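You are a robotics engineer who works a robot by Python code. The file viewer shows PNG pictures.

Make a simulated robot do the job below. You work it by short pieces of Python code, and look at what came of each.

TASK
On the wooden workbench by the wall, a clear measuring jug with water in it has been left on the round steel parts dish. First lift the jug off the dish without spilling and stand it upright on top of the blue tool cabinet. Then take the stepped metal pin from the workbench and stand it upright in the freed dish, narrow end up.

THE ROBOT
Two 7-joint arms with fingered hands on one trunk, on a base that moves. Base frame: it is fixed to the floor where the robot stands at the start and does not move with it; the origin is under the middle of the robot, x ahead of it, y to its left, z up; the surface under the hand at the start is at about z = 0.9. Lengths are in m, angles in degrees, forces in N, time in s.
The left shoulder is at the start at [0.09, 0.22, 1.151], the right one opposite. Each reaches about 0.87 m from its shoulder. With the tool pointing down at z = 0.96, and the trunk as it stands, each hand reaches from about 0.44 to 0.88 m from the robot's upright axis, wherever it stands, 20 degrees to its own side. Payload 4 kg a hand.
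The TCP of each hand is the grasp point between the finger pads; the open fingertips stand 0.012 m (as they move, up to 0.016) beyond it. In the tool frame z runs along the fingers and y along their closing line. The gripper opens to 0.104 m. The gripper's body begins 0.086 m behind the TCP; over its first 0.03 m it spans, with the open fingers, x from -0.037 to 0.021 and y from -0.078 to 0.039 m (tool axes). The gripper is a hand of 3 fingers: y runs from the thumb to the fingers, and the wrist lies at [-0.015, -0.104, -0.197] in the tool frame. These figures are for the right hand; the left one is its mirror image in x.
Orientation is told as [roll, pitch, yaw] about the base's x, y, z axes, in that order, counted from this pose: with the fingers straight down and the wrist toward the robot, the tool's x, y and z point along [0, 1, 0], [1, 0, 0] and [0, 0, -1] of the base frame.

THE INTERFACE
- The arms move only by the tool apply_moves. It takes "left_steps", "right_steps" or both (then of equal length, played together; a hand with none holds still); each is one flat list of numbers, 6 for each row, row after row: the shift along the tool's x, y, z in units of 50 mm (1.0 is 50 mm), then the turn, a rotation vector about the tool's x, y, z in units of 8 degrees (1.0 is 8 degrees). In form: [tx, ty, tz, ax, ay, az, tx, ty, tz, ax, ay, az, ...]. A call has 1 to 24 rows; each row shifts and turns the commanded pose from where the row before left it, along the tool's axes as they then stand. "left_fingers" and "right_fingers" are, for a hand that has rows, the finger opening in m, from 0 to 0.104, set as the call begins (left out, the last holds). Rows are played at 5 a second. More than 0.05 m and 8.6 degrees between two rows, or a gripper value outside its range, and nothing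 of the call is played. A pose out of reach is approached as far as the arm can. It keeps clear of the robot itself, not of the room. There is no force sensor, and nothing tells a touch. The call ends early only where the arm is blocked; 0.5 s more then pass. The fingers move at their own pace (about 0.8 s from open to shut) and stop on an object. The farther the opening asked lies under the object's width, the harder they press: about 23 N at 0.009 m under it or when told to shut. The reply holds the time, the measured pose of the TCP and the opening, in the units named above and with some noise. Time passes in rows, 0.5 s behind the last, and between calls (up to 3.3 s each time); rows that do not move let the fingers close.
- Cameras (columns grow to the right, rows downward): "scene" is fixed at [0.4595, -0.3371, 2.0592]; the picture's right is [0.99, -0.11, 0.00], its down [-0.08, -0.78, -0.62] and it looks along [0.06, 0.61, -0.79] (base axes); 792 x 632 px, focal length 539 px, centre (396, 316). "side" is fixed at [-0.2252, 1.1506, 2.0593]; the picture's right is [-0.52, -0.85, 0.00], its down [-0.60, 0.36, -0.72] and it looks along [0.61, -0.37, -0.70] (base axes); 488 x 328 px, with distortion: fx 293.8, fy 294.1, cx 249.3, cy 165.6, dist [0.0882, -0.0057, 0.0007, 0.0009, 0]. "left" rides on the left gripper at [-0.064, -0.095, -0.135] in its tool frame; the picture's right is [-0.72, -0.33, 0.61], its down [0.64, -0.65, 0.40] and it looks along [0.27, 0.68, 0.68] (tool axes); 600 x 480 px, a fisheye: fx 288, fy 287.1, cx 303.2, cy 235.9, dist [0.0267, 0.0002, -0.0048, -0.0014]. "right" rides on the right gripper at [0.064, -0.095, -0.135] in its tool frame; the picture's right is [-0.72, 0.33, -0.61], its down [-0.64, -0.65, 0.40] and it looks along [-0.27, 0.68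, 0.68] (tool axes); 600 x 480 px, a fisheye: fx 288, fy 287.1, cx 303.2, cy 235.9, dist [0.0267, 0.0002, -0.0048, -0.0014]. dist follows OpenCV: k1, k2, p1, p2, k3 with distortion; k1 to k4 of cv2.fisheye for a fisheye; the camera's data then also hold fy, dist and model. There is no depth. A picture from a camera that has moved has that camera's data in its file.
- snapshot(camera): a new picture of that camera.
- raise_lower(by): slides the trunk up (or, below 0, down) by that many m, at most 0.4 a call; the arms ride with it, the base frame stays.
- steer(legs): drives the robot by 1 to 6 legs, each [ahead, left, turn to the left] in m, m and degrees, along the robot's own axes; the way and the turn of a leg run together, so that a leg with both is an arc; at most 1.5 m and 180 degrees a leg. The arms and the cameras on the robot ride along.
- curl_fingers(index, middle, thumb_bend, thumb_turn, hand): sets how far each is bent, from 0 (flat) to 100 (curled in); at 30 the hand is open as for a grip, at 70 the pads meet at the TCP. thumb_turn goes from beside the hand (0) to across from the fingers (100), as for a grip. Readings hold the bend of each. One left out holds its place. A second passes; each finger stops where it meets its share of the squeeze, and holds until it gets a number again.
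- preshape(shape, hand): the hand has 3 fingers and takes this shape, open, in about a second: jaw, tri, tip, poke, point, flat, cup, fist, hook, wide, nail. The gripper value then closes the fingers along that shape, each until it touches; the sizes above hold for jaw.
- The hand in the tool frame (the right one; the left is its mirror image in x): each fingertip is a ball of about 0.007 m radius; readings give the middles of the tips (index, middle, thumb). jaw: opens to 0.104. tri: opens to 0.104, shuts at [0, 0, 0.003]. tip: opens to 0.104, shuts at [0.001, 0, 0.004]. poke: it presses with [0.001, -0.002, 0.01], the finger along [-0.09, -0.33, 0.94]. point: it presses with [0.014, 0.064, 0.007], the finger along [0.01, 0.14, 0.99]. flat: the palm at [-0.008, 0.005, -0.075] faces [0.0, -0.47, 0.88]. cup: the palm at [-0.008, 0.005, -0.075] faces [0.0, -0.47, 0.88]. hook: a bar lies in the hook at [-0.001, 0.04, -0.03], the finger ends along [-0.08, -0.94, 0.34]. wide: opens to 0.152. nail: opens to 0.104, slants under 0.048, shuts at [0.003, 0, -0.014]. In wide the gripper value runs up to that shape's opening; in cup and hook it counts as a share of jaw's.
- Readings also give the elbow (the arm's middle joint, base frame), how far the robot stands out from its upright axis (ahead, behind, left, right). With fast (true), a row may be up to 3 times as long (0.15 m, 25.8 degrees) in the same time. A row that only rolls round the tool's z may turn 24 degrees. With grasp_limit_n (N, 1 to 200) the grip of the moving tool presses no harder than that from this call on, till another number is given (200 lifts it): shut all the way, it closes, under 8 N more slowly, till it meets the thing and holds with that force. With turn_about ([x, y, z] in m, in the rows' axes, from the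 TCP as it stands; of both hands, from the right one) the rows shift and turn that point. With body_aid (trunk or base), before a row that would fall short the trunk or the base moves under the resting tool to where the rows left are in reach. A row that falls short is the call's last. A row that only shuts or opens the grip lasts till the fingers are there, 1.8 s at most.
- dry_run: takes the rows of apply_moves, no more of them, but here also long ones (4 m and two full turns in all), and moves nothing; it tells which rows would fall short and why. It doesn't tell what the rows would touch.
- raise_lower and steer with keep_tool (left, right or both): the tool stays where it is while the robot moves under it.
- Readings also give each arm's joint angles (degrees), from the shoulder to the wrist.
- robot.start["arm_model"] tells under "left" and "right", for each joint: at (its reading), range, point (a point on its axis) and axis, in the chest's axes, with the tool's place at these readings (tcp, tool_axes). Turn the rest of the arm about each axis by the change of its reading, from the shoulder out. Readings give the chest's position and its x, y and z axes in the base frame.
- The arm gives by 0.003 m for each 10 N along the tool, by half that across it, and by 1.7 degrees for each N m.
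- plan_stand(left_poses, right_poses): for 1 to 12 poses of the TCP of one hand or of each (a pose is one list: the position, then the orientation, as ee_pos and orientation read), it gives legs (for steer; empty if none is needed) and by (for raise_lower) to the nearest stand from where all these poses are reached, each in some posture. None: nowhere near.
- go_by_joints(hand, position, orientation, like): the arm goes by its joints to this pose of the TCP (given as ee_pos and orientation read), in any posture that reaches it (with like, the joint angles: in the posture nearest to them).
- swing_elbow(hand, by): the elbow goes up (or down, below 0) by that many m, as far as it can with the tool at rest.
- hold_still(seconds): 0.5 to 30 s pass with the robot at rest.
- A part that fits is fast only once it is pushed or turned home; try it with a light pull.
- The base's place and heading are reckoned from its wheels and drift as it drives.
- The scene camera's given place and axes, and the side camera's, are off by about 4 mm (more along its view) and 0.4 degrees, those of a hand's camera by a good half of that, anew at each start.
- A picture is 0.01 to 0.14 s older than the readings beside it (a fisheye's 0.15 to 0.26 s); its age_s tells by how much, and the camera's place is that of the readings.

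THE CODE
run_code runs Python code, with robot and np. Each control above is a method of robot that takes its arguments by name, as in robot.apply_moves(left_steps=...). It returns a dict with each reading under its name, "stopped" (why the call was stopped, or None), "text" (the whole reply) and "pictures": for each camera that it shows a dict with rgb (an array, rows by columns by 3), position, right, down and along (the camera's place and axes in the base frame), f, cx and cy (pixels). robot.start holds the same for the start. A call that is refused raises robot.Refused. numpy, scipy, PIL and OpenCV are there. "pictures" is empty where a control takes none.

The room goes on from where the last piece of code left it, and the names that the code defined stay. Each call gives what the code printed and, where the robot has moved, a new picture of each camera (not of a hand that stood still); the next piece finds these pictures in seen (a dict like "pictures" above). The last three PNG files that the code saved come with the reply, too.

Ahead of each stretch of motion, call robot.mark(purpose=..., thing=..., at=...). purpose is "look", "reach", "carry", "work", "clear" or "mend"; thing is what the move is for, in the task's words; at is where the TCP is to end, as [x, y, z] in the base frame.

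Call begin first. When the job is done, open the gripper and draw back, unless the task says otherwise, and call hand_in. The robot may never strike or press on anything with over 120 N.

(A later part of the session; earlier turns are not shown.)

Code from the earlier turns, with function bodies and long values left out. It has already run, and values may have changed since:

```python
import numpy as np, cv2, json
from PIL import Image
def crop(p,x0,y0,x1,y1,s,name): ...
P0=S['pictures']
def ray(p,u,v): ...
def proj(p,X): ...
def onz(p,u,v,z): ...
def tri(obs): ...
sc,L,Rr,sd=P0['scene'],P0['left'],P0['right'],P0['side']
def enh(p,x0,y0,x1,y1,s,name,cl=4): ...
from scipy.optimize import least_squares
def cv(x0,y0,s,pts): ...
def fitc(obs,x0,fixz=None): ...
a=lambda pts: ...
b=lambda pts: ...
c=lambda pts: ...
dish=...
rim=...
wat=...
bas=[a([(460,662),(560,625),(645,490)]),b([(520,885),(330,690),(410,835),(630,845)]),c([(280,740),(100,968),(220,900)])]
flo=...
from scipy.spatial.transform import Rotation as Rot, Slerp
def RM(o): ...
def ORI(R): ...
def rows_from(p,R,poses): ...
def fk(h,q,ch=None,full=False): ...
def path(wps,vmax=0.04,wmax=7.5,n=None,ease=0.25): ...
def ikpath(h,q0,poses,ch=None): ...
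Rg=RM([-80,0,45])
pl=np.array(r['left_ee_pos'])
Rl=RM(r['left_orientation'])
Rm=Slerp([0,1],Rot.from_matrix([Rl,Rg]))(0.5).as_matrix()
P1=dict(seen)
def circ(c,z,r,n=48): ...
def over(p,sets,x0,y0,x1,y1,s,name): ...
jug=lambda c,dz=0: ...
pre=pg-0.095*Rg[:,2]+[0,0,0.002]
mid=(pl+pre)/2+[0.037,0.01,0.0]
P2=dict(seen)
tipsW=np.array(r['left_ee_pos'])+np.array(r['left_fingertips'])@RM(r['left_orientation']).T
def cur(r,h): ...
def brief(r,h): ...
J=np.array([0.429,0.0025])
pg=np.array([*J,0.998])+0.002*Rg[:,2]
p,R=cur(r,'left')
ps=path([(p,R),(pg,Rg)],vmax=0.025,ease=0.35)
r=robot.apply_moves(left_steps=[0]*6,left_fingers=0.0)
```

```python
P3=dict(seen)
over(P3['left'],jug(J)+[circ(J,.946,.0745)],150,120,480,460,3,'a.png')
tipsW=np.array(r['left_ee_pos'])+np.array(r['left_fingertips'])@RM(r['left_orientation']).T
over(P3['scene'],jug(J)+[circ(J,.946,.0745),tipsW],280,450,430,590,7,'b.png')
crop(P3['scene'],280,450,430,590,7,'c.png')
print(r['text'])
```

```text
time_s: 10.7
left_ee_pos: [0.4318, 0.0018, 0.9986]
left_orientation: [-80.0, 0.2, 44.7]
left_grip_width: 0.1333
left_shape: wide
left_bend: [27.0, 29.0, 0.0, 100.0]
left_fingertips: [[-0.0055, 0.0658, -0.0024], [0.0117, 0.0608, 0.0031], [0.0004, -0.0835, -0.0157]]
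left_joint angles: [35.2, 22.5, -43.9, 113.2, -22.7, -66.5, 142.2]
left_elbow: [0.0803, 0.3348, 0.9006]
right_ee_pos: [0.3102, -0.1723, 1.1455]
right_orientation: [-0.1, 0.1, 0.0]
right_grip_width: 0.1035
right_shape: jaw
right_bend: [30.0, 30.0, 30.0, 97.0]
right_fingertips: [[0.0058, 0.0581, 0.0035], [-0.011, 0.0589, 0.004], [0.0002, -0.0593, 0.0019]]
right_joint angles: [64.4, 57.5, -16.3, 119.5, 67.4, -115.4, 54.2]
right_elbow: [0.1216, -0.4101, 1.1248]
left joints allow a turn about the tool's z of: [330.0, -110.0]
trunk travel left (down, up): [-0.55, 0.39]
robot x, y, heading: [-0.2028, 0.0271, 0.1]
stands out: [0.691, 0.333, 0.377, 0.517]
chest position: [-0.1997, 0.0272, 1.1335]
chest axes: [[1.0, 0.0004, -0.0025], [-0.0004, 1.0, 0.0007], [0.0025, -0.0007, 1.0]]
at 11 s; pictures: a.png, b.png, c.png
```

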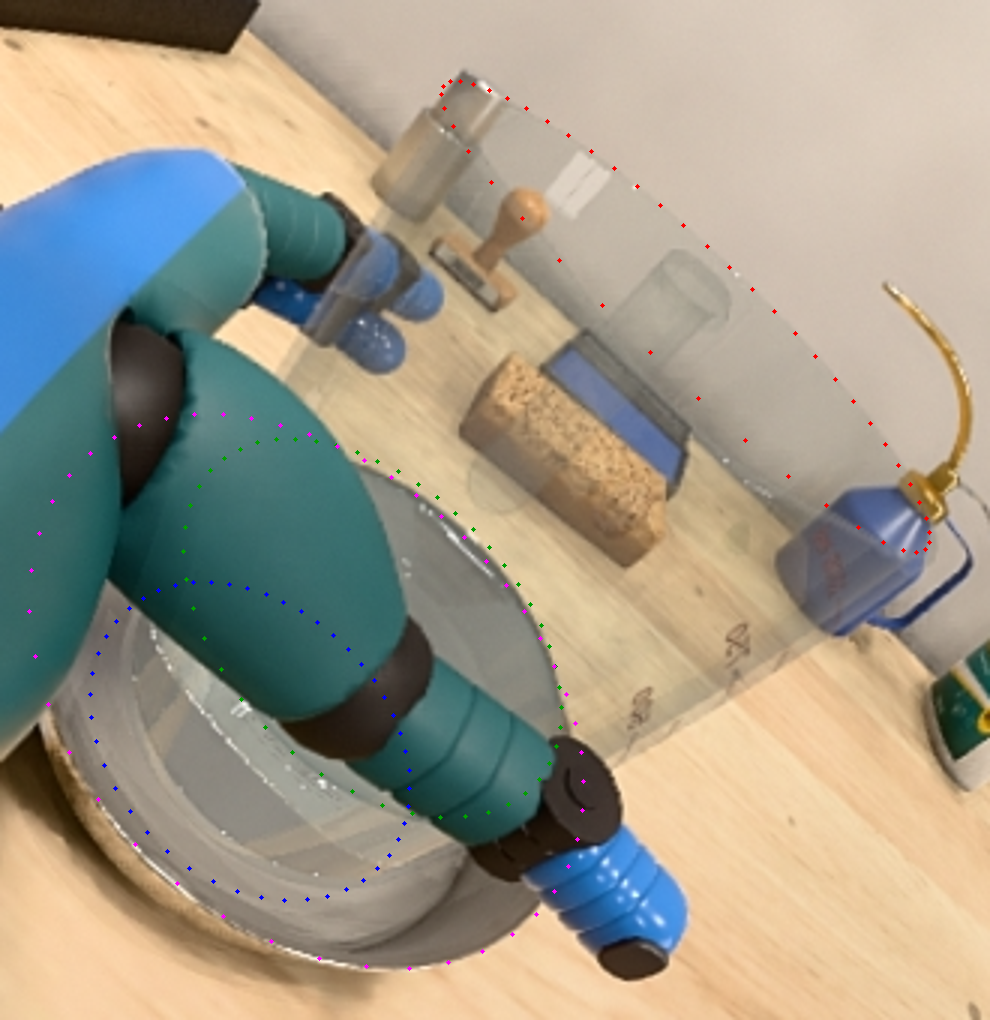

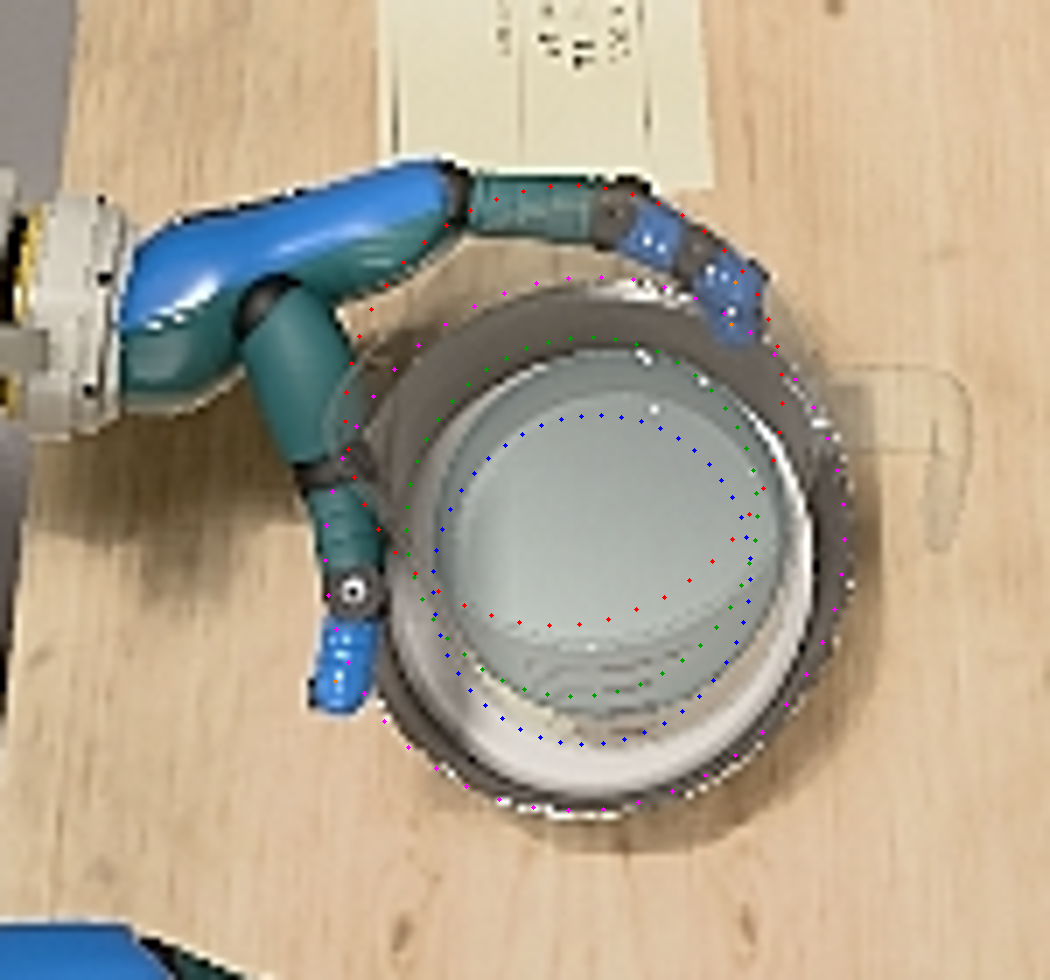

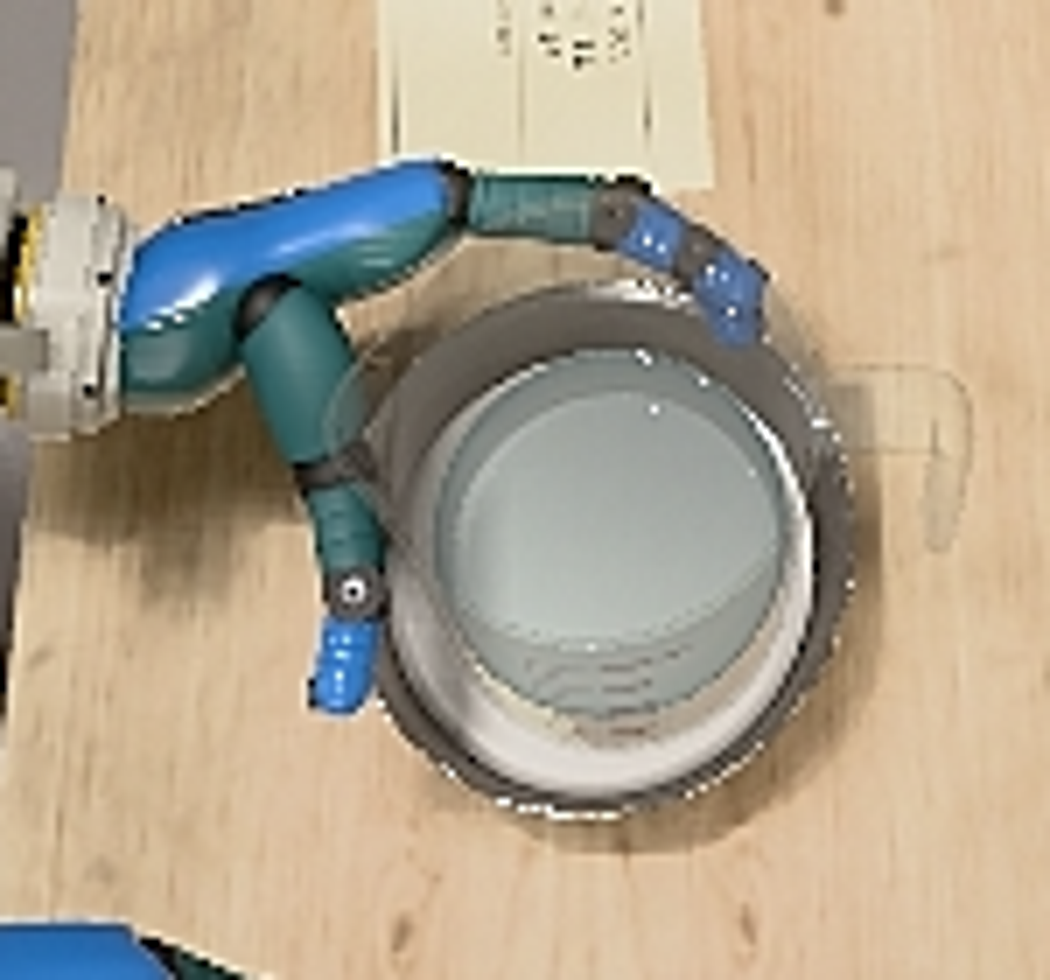

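```python
p,R=cur(r,'left')
def onplane(pic,u,v,p,R,x=0):
    o,d=ray(pic,u,v); n=R[:,0]; t=((p+x*n-o)@n)/(d@n); return R.T@(o+t*d-p)
for n,(a,b) in dict(base=(268,305),mcp=(335,470),ip=(352,590),tip=(335,682),meta_in=(355,370),meta_out=(255,400),prox_in=(382,530),prox_out=(318,540),fmcp=(457,197),fpip=(612,210),fdip=(700,255),ftip=(735,283)).items():
    print(n,np.round(onplane(P3['scene'],*cv(280,450,7,[(a,b)])[0],p,R,0 if n[0]!='f' else -0.008),4))
# jug now
obs=[(P3['scene'],cv(280,450,7,[(435,540),(605,348),(782,520),(600,718)]))]
print('water now',fitc(obs,[.43,0,.964,.05],fixz=.964))
print('water before',fitc([wat[0]],[.43,0,.964,.05],fixz=.964))
obs=[(P3['scene'],cv(280,450,7,[(600,278),(857,550),(590,818),(440,770),(790,355)]))]
print('dish now',fitc(obs,[.43,0,.946,.07],fixz=.946),'before',fitc([dish[0]],[.43,0,.946,.07],fixz=.946))
crop(P0['scene'],270,270,420,380,7,'a.png')
crop(P0['side'],380,70,450,130,14,'b.png')
crop(P1['side'],420,90,488,150,14,'c.png')
```

```text
base [ 0.     -0.0248 -0.0972]
mcp [ 0.     -0.0445 -0.0529]
ip [-0.     -0.0639 -0.0281]
tip [-0.     -0.0836 -0.0156]
meta_in [-0.     -0.0216 -0.067 ]
meta_out [-0.     -0.0455 -0.082 ]
prox_in [-0.     -0.0474 -0.0325]
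prox_out [-0.     -0.0606 -0.0438]
fmcp [-0.008   0.0305 -0.0771]
fpip [-0.008   0.0571 -0.0418]
fdip [-0.008   0.0643 -0.0148]
ftip [-0.008   0.065  -0.0023]
water now (array([ 0.4361, -0.0022,  0.964 ,  0.05  ]), np.float64(0.0009))
water before (array([0.4318, 0.0014, 0.964 , 0.0505]), np.float64(0.0002))
dish now (array([0.4321, 0.0014, 0.946 , 0.0753]), np.float64(0.0003)) before (array([4.32e-01, 9.00e-04, 9.46e-01, 7.53e-02]), np.float64(0.001))
at 11 s; pictures: a.png, b.png, c.png
```

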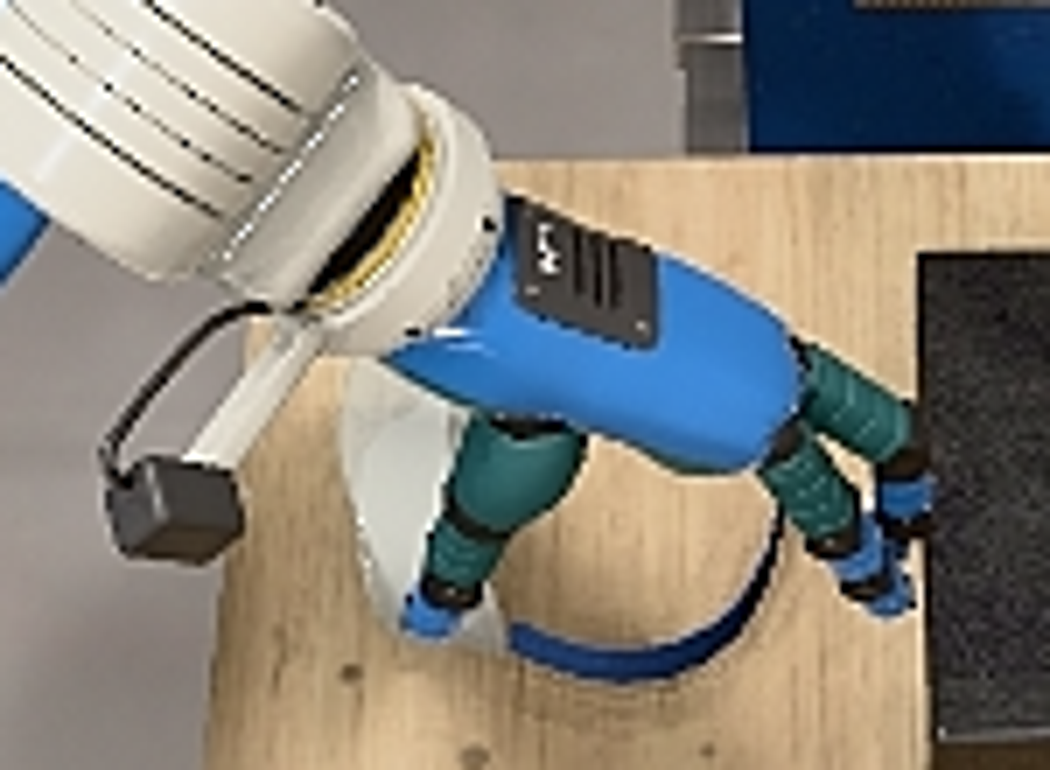

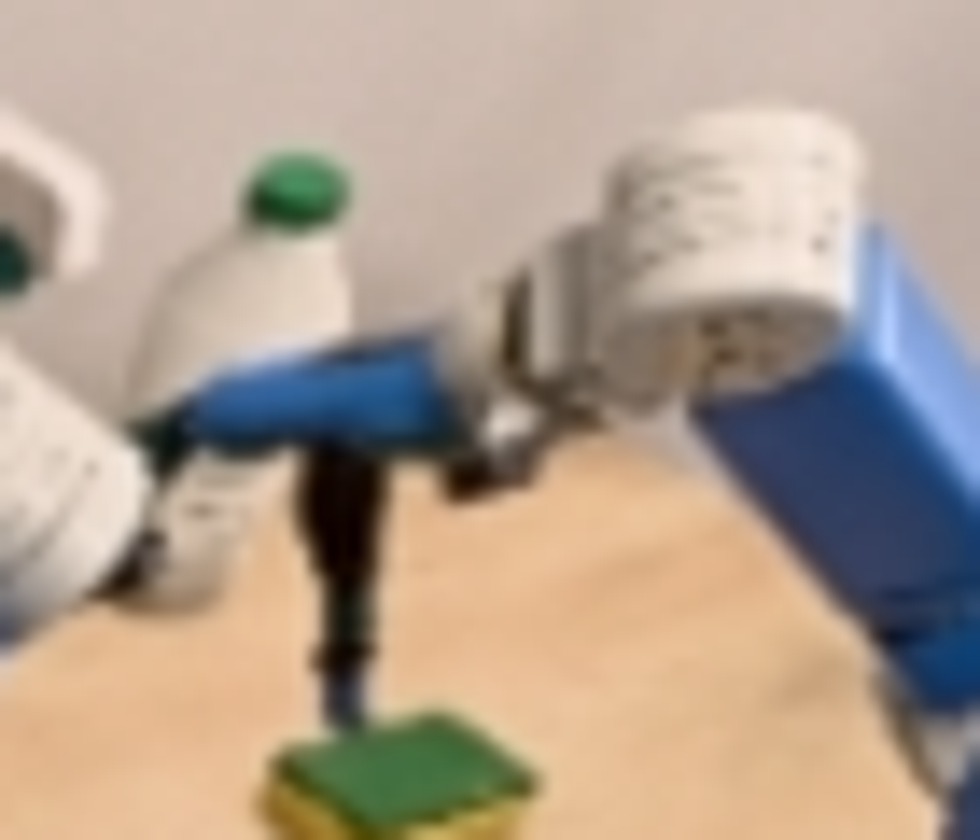

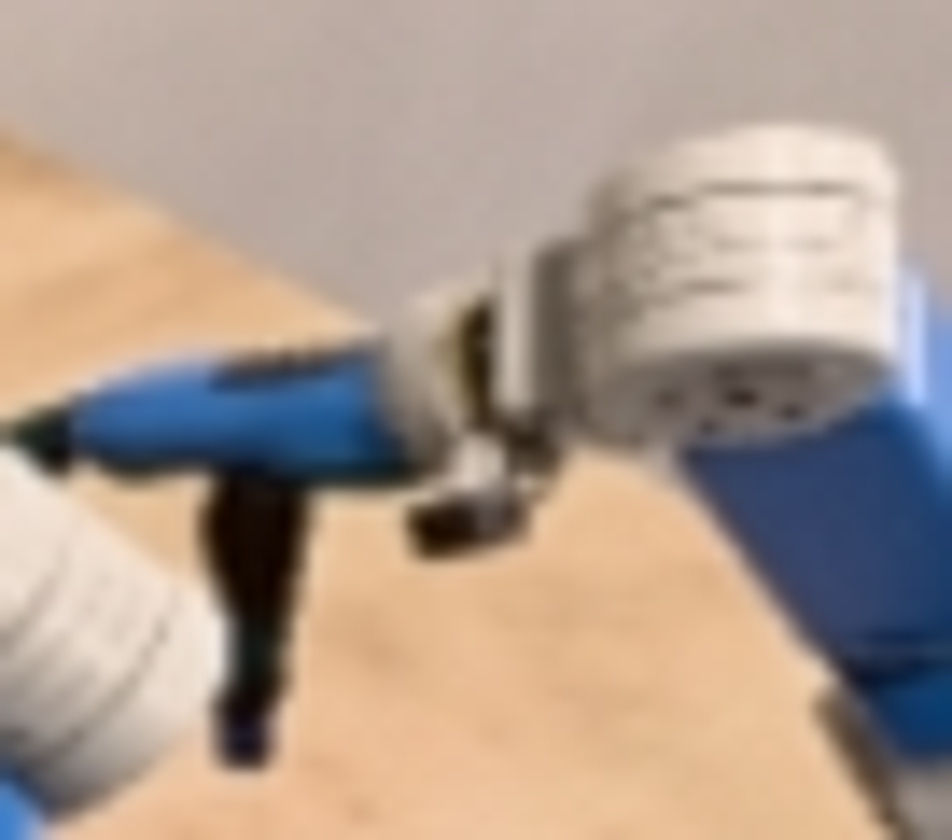

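```python
def cropc(p,x0,y0,x1,y1,s,name,clip=3):
    im=cv2.resize(p['rgb'][y0:y1,x0:x1],None,fx=s,fy=s,interpolation=cv2.INTER_CUBIC)
    lab=cv2.cvtColor(im,cv2.COLOR_RGB2LAB); lab[...,0]=cv2.createCLAHE(clip,(4,4)).apply(lab[...,0])
    Image.fromarray(cv2.cvtColor(lab,cv2.COLOR_LAB2RGB)).save(name)
cropc(P3['left'],220,130,480,400,4,'a.png')
rr=robot.snapshot(camera='right'); P3['right']=rr['pictures']['right']
cropc(P3['right'],40,40,240,260,5,'b.png',2)
cropc(P3['left'],150,270,350,450,5,'c.png')
```

```text
at 11 s; pictures: a.png, b.png, c.png
```

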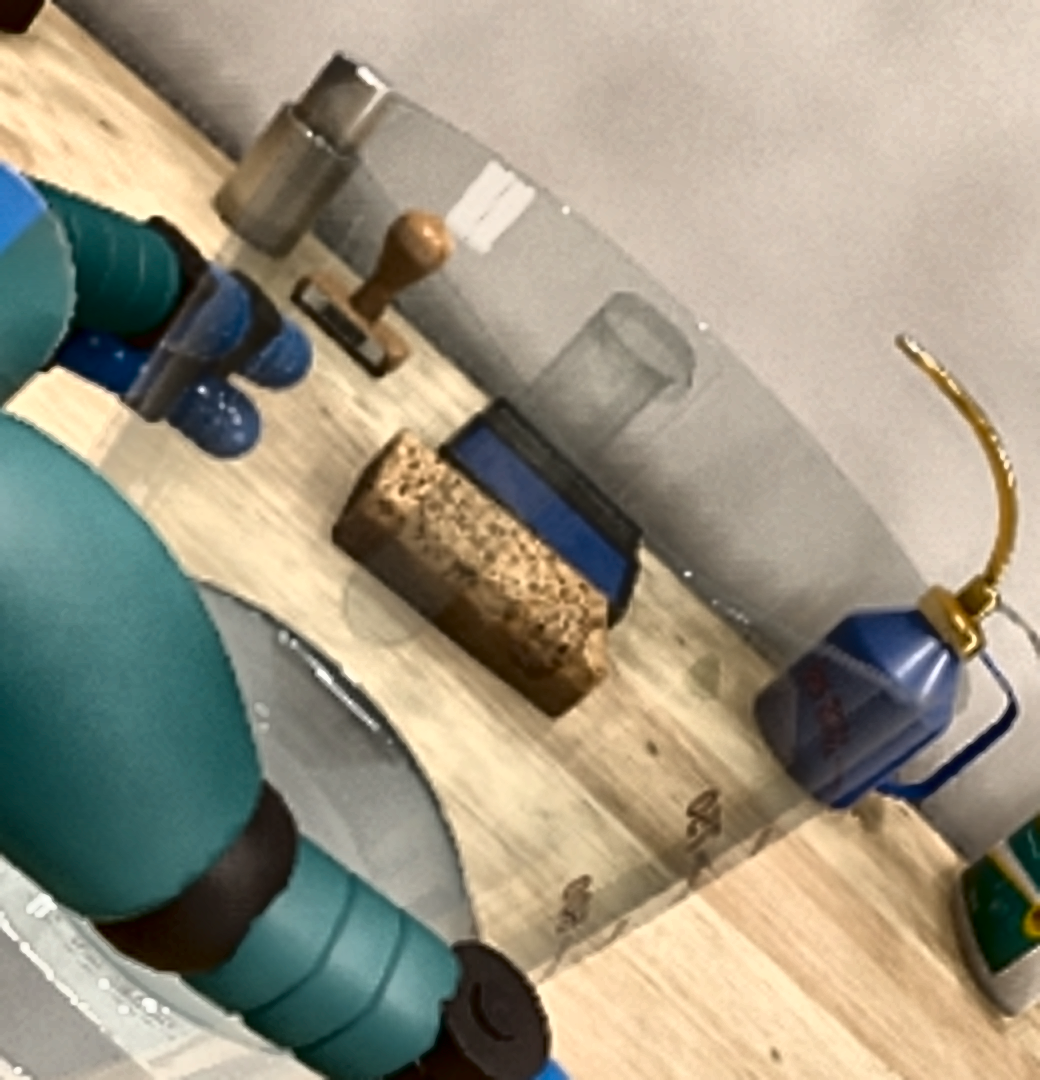

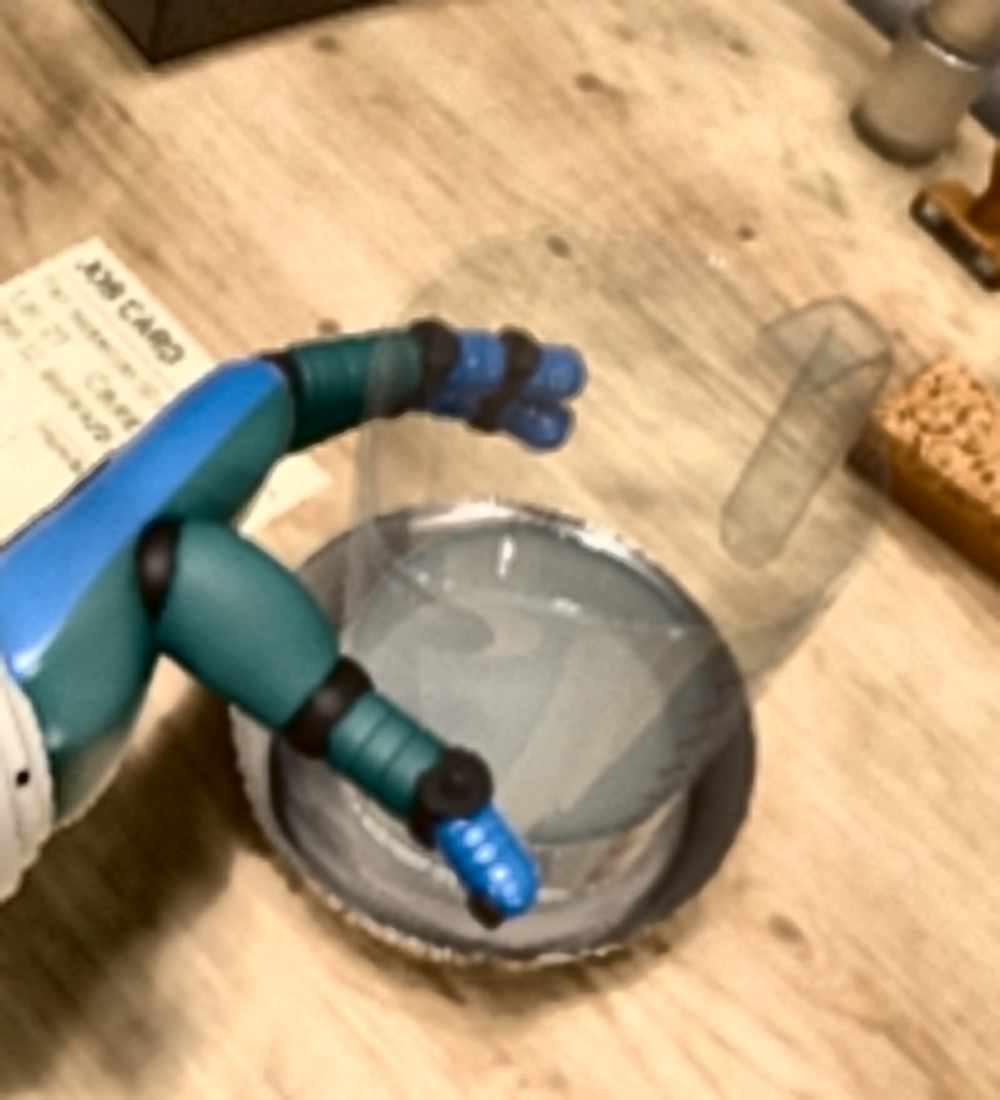

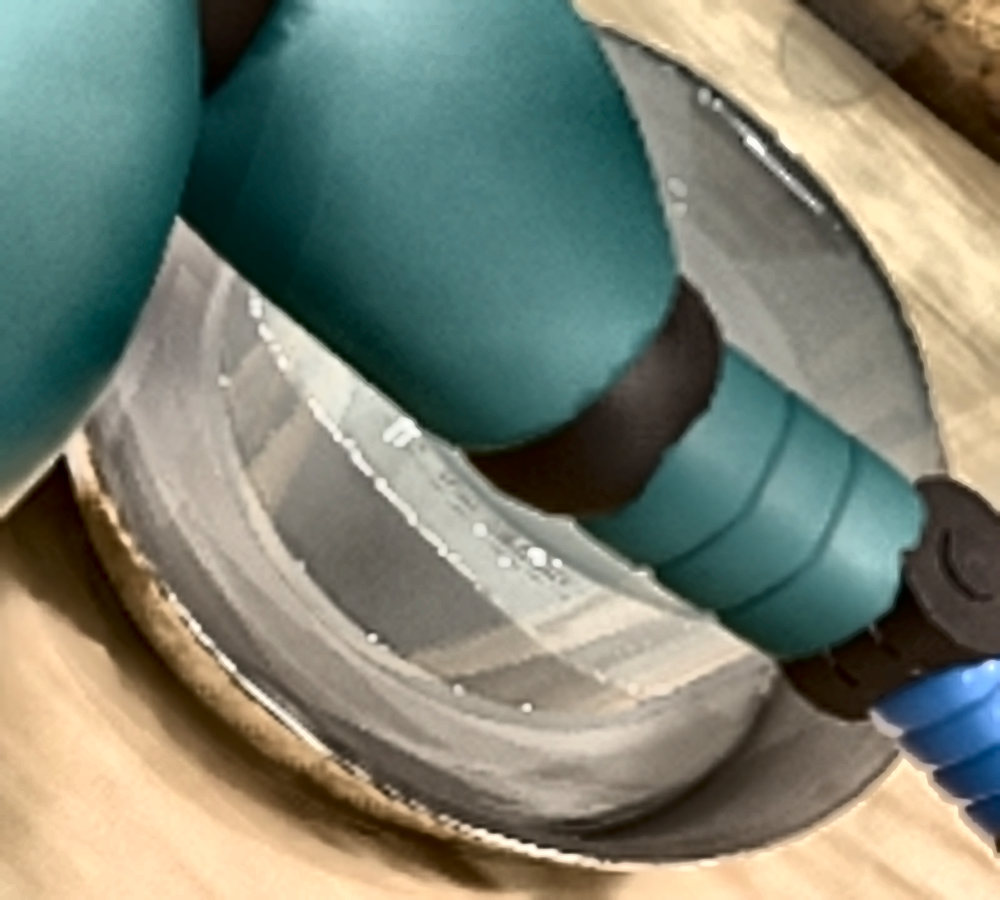

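```python
def conefit(sil,rims,x0,bases=[]):
    def res(q):
        cx,cy,R1,k,zr,zb=q; out=[]
        for pic,pts in sil:
            for u,v in pts:
                o,d=ray(pic,u,v); t=np.linspace(0.02,0.8,1500); X=o+t[:,None]*d
                out.append(np.min(np.hypot(X[:,0]-cx,X[:,1]-cy)-(R1+k*(X[:,2]-1))))
        for z,rr_,lst in ((zr,R1+k*(zr-1),rims),(zb,R1+k*(zb-1),bases)):
          for pic,pts in lst:
            C=circ([cx,cy],z,rr_,1440)
            for u,v in pts:
                o,d=ray(pic,u,v); out.append(np.min(np.linalg.norm(np.cross(C-o,d),axis=1)))
        return out
    s=least_squares(res,x0,x_scale=[1,1,1,10,1,1],diff_step=1e-4); return np.round(s.x,4),np.round(s.fun*1000,1)
sil=[(P3['left'],cv(220,130,4,[(100,460),(130,400),(210,268),(235,238),(545,975),(690,890),(820,810)])),(P3['right'],cv(40,40,5,[(345,620),(358,470),(378,360),(760,690),(850,565)]))]
rims=[(P3['left'],cv(220,130,4,[(565,208),(703,325),(450,128),(850,500),(688,573),(740,618),(970,690)])),(P3['right'],cv(40,40,5,[(600,230),(715,262),(470,250),(565,603),(680,633)])),(P3['scene'],cv(280,450,7,[(590,648),(752,472),(480,625)]))]
bases=[(P3['left'],cv(150,270,5,[(224,382),(300,565),(373,638),(458,688),(527,708)]))]
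q,e=conefit(sil,rims,[.433,0.001,.054,.06,1.06,.91],bases); print(q,e)
print('in tool',R.T@(np.array([q[0],q[1],p[2]])-p))
q2,e=conefit(sil[:1],rims[:1],[.433,0.001,.054,.06,1.06,.91],bases); print(q2,e)
# thumb joints by two views
for n,a_,b_ in [('tip',(335,682),(505,885)),('ip',(352,590),(452,795)),('mcp',(335,470),(325,705)),('idx',(735,283),(562,372)),('mid',(731,325),(545,425))]:
    X,e=tri([(P3['scene'],*cv(280,450,7,[a_])[0]),(P3['right'],*cv(40,40,5,[b_])[0])]); print(n,np.round(R.T@(X-p),4),e,'dist to axis',round(np.hypot(X[0]-q[0],X[1]-q[1]),4),'R',round(q[2]+q[3]*(X[2]-1),4))
```

```text
[ 4.2790e-01 -1.0000e-04  5.2600e-02  8.2500e-02  1.0608e+00  9.2800e-01] [-1.2 -0.4 -0.2 -0.9 -0.4 -0.6 -0.5  1.1  0.5 -1.2  1.8  0.   0.   0.4
  0.1  1.5  2.5  2.5  0.4  2.6  2.6  1.7  2.1  0.2  3.2  4.6  0.1  0.2
  0.1  0.2  0.   0.2]
in tool [ 0.00025597 -0.00410854 -0.00136907]
[0.3439 0.0125 0.0177 0.1041 1.0739 1.0139] [-0.1  0.1  0.  -0.3  0.2 -0.2 -0.3  0.4  0.6  0.4  0.3  0.6  0.6  0.1
  0.2  0.1  0.1  0.   0.1]
tip [ 0.0066 -0.0827 -0.0163] [0.0001, 0.0001] dist to axis 0.0802 R 0.0522
ip [ 0.0049 -0.0631 -0.0286] [0.0001, 0.0001] dist to axis 0.0652 R 0.0525
mcp [ 0.0117 -0.0416 -0.0556] [0.0017, 0.0017] dist to axis 0.0669 R 0.0523
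idx [-0.0049  0.0664 -0.0034] [0.001, 0.001] dist to axis 0.0705 R 0.0529
mid [0.0125 0.0622 0.0008] [0.0026, 0.0026] dist to axis 0.0662 R 0.0514
at 11 s; pictures: none, as the robot has not moved
```

```python
def rect(pic,x0=0.25,x1=0.98,y0=-0.45,y1=0.68,res=0.0015,z=0.9):
    xs=np.arange(x0,x1,res); ys=np.arange(y0,y1,res); X,Y=np.meshgrid(xs,ys)
    W=np.stack([X.ravel(),Y.ravel(),np.full(X.size,z)],1); uv=proj(pic,W).astype(np.float32)
    ok=((W-pic['position'])@pic['along'])/np.linalg.norm(W-pic['position'],axis=1)>0.5
    uv[~ok]=-10
    im=cv2.remap(pic['rgb'],uv[:,0].reshape(X.shape),uv[:,1].reshape(X.shape),cv2.INTER_CUBIC)
    return im,xs,ys
def woodmask(im):
    h=cv2.cvtColor(im,cv2.COLOR_RGB2HSV).astype(int)
    m=(h[...,0]>=9)&(h[...,0]<=30)&(h[...,1]>35)&(h[...,1]<125)&(h[...,2]>95)
    return cv2.morphologyEx(m.astype(np.uint8),cv2.MORPH_CLOSE,np.ones((5,5)))
def hp(im):
    g=np.log(cv2.cvtColor(im,cv2.COLOR_RGB2GRAY).astype(np.float32)+5); return cv2.GaussianBlur(g,(0,0),1.2)-cv2.GaussianBlur(g,(0,0),6)
def matches(ref,pic,w=16,sr=10,step=14,thr=0.72):
    A,xs,ys=rect(ref); B,_,_=rect(pic); a_,b_=hp(A),hp(B); m=cv2.erode(woodmask(A)&woodmask(B),np.ones((2*w+9,2*w+9)))
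    out=[]
    for i in range(w+sr,A.shape[0]-w-sr,step):
        for j in range(w+sr,A.shape[1]-w-sr,step):
            if not m[i,j]: continue
            c=cv2.matchTemplate(b_[i-w-sr:i+w+sr+1,j-w-sr:j+w+sr+1],a_[i-w:i+w+1,j-w:j+w+1],cv2.TM_CCOEFF_NORMED)
            k,l=np.unravel_index(c.argmax(),c.shape)
            if c[k,l]<thr or not(0<k<2*sr and 0<l<2*sr): continue
            dyy=c[k-1,l]-2*c[k,l]+c[k+1,l]; dxx=c[k,l-1]-2*c[k,l]+c[k,l+1]
            if dyy>-0.02 or dxx>-0.02: continue
            dy=k-sr+0.5*(c[k-1,l]-c[k+1,l])/dyy; dx=l-sr+0.5*(c[k,l-1]-c[k,l+1])/dxx
            out.append((proj(ref,[xs[j],ys[i],.9])[0],proj(pic,[xs[j]+dx*.0015,ys[i]+dy*.0015,.9])[0],dx*1.5,dy*1.5))
    return out
views={'L0':(P0['left'],'left',0),'L1':(P1['left'],'left',1),'L2':(P2['left'],'left',1),'L3':(P3['left'],'left',1),'R0':(P0['right'],'right',0),'R1':(P1['right'],'right',1),'R3':(P3['right'],'right',1)}
M={}
for k,(pic,h,b_) in views.items():
    M[k]=matches(P1['scene'],pic); d=np.array([m[2:] for m in M[k]]); print(k,len(d),np.round(np.median(d,0),1) if len(d) else '',np.round(d.std(0),1) if len(d) else '')
Image.fromarray(np.hstack([rect(P1['scene'])[0],rect(P1['left'])[0],rect(P2['left'])[0]])[::-1]).save('a.png')
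```

```text
L0 234 [ 2.9 -0.2] [0.7 0.6]
L1 256 [ 2.6 -3.2] [1.1 0.7]
L2 71 [3.5 1.7] [2.2 1.9]
L3 70 [0.3 1.1] [1.3 0.9]
R0 140 [-1.8  4.9] [0.9 0.5]
R1 200 [-5.3  1.4] [1.5 0.6]
R3 164 [-1.5  3.8] [1.6 1.5]
at 11 s; pictures: a.png
```

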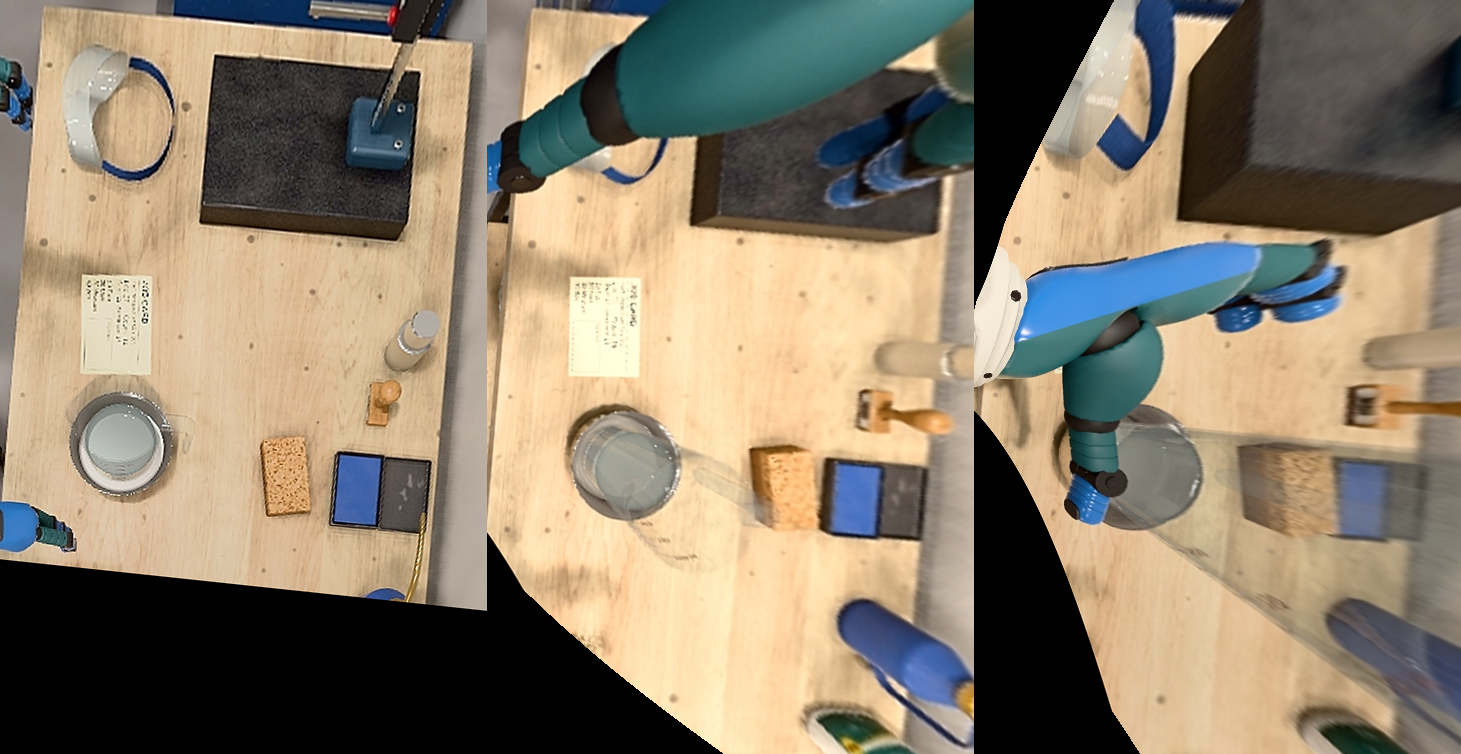

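```python
def corr(pic,d):
    B=np.array([pic['right'],pic['down'],pic['along']]).T
    B2=B@Rot.from_rotvec(d[3:]).as_matrix(); q=dict(pic)
    q['position']=np.array(pic['position'])+B@d[:3]; q['right'],q['down'],q['along']=B2.T; return q
def shift(pic,t):
    Rz=Rot.from_euler('z',t[2]).as_matrix(); q=dict(pic); c=np.array([-0.1,0,0])
    q['position']=Rz@(np.array(pic['position'])-c)+c+[t[0],t[1],0]
    for k in ('right','down','along'): q[k]=Rz@np.array(pic[k])
    return q
def onz_many(pic,uv,z):
    d=np.outer((uv[:,0]-pic['cx'])/pic['f'],pic['right'])+np.outer((uv[:,1]-pic['cy'])/pic['f'],pic['down'])+pic['along']
    return pic['position']+d*((z-pic['position'][2])/d[:,2])[:,None]
def BA(views,M,nb):
    ks=list(views); D=np.radians
    sig=np.r_[[.003]*2,.005,[D(.3)]*3,.004,([.0015]*3+[D(.18)]*3)*2,[.004,.004,D(.3)]*nb,([.0006]*3+[D(.15)]*3)*len(ks)]
    UV={k:(np.array([m[0] for m in M[k]]),np.array([m[1] for m in M[k]])) for k in ks}
    def unpack(y):
        x=y*sig; s=corr(P1['scene'],x[:6]); zb=.9+x[6]; mt={'left':x[7:13],'right':x[13:19]}
        bs=[np.zeros(3)]+[x[19+3*i:22+3*i] for i in range(nb)]; o=19+3*nb
        return s,zb,mt,bs,{k:shift(corr(corr(views[k][0],mt[views[k][1]]),x[o+6*i:o+6*i+6]),bs[views[k][2]]) for i,k in enumerate(ks)}
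    def res(y):
        s,zb,mt,bs,pc=unpack(y); out=[y]
        for k in ks:
            if len(UV[k][0]): out.append(((proj(pc[k],onz_many(s,UV[k][0],zb))-UV[k][1])/0.8).ravel())
        return np.concatenate(out)
    so=least_squares(res,np.zeros(len(sig)),loss='soft_l1'); print('rms px',so.fun[len(sig):].std()*.8,'y',np.round(so.x[:19+3*nb],1))
    return unpack(so.x)
SC,zb,mt,bs,PC=BA(views,M,1); print(zb,bs,mt)
L3,R3=PC['L3'],PC['R3']
sil=[(L3,sil[0][1]),(R3,sil[1][1])]; rims=[(L3,rims[0][1]),(R3,rims[1][1]),(SC,rims[2][1])]; bases=[(L3,bases[0][1])]
q,e=conefit(sil,rims,[.433,0.001,.054,.06,1.06,.91],bases); print(q,e)
pw=shift({'position':p,'right':R[:,0],'down':R[:,1],'along':R[:,2]},bs[1])['position']; print('tcp true',pw)
print('in tool',R.T@(np.array([q[0],q[1],p[2]])-pw))
for n,a_,b_ in [('tip',(335,682),(505,885)),('ip',(352,590),(452,795)),('mcp',(335,470),(325,705)),('idx',(735,283),(562,372)),('mid',(731,325),(545,425))]:
    X,e=tri([(SC,*cv(280,450,7,[a_])[0]),(R3,*cv(40,40,5,[b_])[0])]); print(n,np.round(R.T@(X-pw),4),e,'dist to axis',round(np.hypot(X[0]-q[0],X[1]-q[1]),4),'R',round(q[2]+q[3]*(X[2]-1),4))
sub={id(sc):SC,id(L):PC['L0'],id(Rr):PC['R0']}
for n,o in [('dish',dish),('rim',rim),('water',wat),('base',bas),('floor',flo)]:
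    print(n,fitc([(sub[id(a_)],b_) for a_,b_ in o],[.43,0,.95,.06]))
```

```text
rms px 0.2961392927749324 y [-1.7 -1.   0.2 -0.3  0.6 -0.2 -0.1 -0.1  1.7 -0.3 -0.6  0.3  0.3  1.4
 -0.2  2.  -0.4 -0.1 -0.3  0.6  0.5  0.3]
0.8996022154101125 [array([0., 0., 0.]), array([0.00220268, 0.00207812, 0.00160674])] {'left': array([-0.00014038,  0.00255276, -0.00043851, -0.00196623,  0.00080342,
        0.00088791]), 'right': array([ 0.00211494, -0.00034284,  0.00306153, -0.00124396, -0.00025849,
       -0.00097581])}
[4.2980e-01 3.0000e-04 5.2900e-02 6.6700e-02 1.0596e+00 9.2560e-01] [-0.4  0.5  1.   0.5 -0.2 -0.   0.5 -1.4 -1.2 -2.5  2.4  1.4  0.3  0.1
  0.2  2.   3.4  3.4  0.1  3.3  3.7  1.7  3.   0.5  2.1  7.6  0.6  0.
  0.3  0.2  0.1  0.5]
tcp true [0.43399911 0.00473258 0.9986    ]
in tool [-1.32383799e-05 -6.10253773e-03  1.97751692e-04]
tip [-0.0021 -0.0877 -0.0166] [0.0007, 0.0007] dist to axis 0.0832 R 0.0532
ip [-0.0033 -0.0683 -0.0287] [0.001, 0.001] dist to axis 0.0682 R 0.0534
mcp [ 0.0039 -0.047  -0.055 ] [0.0002, 0.0002] dist to axis 0.0686 R 0.0532
idx [-0.0087  0.0612 -0.0032] [0.0007, 0.0007] dist to axis 0.0673 R 0.0534
mid [0.0084 0.0569 0.001 ] [0.001, 0.001] dist to axis 0.063 R 0.0522
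dish (array([0.4304, 0.0037, 0.9413, 0.0756]), np.float64(0.0012))
rim (array([0.431 , 0.0034, 1.0573, 0.0585]), np.float64(0.001))
water (array([0.4304, 0.0044, 0.9596, 0.0507]), np.float64(0.0004))
base (array([0.4306, 0.0037, 0.9396, 0.0532]), np.float64(0.0011))
floor (array([0.4312, 0.0055, 0.8996, 0.0607]), np.float64(0.0024))
at 11 s; pictures: none, as the robot has not moved
```

```python
J=np.array([0.4345,0.0008])
def jp(yaw,back,z,c=None):
    c=J if c is None else c
    Q=RM([-80,0,yaw]); h=Q[:,2].copy(); h[2]=0; h/=np.linalg.norm(h)
    return np.array([*c,z])-back*h,Q
p,R=cur(r,'left')
ps=[(p-0.002*R[:,2],R)]
ps+=path([ps[0],jp(48,0.014,0.995),jp(61,0.015,0.987),jp(73,0.011,0.982),jp(76,0.001,0.982)],vmax=0.012,wmax=6)
rw=rows_from(p,R,ps); print(len(ps))
d=robot.dry_run(left_steps=rw); print(d['text'])
ch=(np.array(r['chest position']),np.array(r['chest axes']).T)
o=ikpath('left',r['left_joint angles'],ps+[jp(76,0,1.06)],ch); print([ (np.round(x[0]),np.round(x[2],2)) for x in o[-2:]])
if 'every row is in reach' in d['text']:
    robot.mark(purpose='mend',thing='measuring jug',at=[float(x) for x in ps[-1][0]])
    r=robot.apply_moves(left_steps=rw,left_fingers=0.152); brief(r,'left')
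```

```text
9
every row is in reach
left fingertips at the last pose, as now bent (base frame): [[0.448, 0.064, 0.988], [0.449, 0.059, 0.97], [0.398, -0.078, 0.984]]
[(array([ 39.,   3., -48.,  96., -49., -94., 150.]), array([0.09, 0.22, 0.9 ])), (array([ 46.,   2., -43., 100., -46., -99., 141.]), array([0.11, 0.21, 0.92]))]
None 12.9 {'ee_pos': [0.4328, -0.0007, 0.9828], 'orientation': [-80.1, 0.1, 76.1], 'grip_width': 0.1516, 'bend': [14.0, 16.0, 0.0, 100.0], 'fingertips': [[-0.0067, 0.0813, -0.014], [0.0111, 0.0834, -0.0127], [0.0004, -0.0835, -0.0157]], 'joint angles': [38.5, 2.4, -47.7, 96.1, -49.9, -94.3, 150.1], 'elbow': [0.0835, 0.2199, 0.8963]} [-0.2028, 0.0271, 0.1] [-0.1996, 0.0268, 1.1334]
at 13 s; pictures: scene, left, side
```

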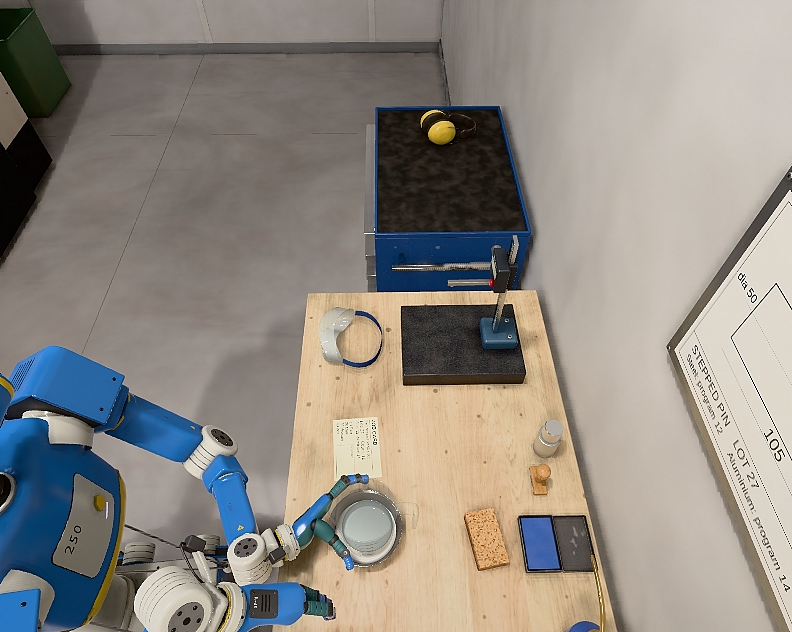

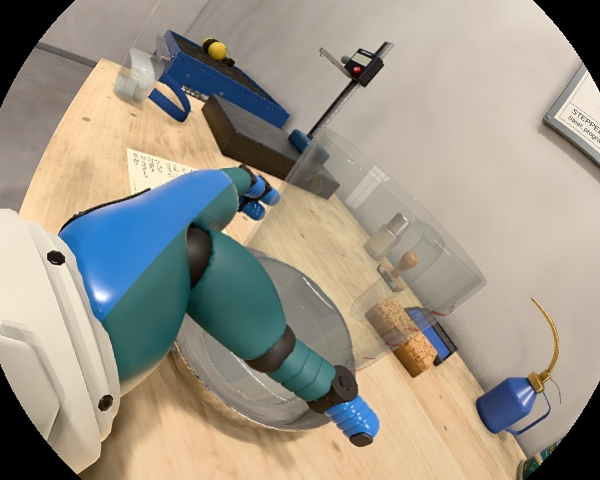

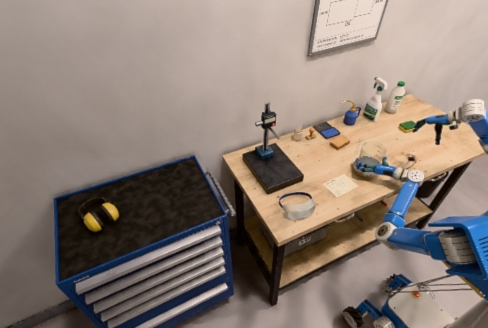

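```python
P4=dict(seen)
robot.mark(purpose='reach',thing='measuring jug',at=[float(x) for x in r['left_ee_pos']])
r=robot.apply_moves(left_steps=[0]*6,left_fingers=0.0); brief(r,'left')
P5=dict(r['pictures']); print(P5.keys())
if 'scene' not in P5: P5['scene']=robot.snapshot(camera='scene')['pictures']['scene']
crop(P4['scene'],280,450,430,590,7,'a.png')
crop(P5['scene'],280,450,430,590,7,'b.png')
```

```text
None 15.2 {'ee_pos': [0.4319, 0.0007, 0.9814], 'orientation': [-80.1, -0.1, 76.0], 'grip_width': 0.1082, 'bend': [29.0, 35.0, 5.0, 97.0], 'fingertips': [[-0.006, 0.0595, 0.0019], [0.0113, 0.0528, 0.0051], [0.0001, -0.0666, -0.0033]], 'joint angles': [38.5, 2.4, -47.7, 96.1, -49.9, -94.3, 150.0], 'elbow': [0.0827, 0.2208, 0.8916]} [-0.2028, 0.0272, 0.1] [-0.1998, 0.0273, 1.1334]
dict_keys([])
at 15 s; pictures: scene, left, side, a.png, b.png
```

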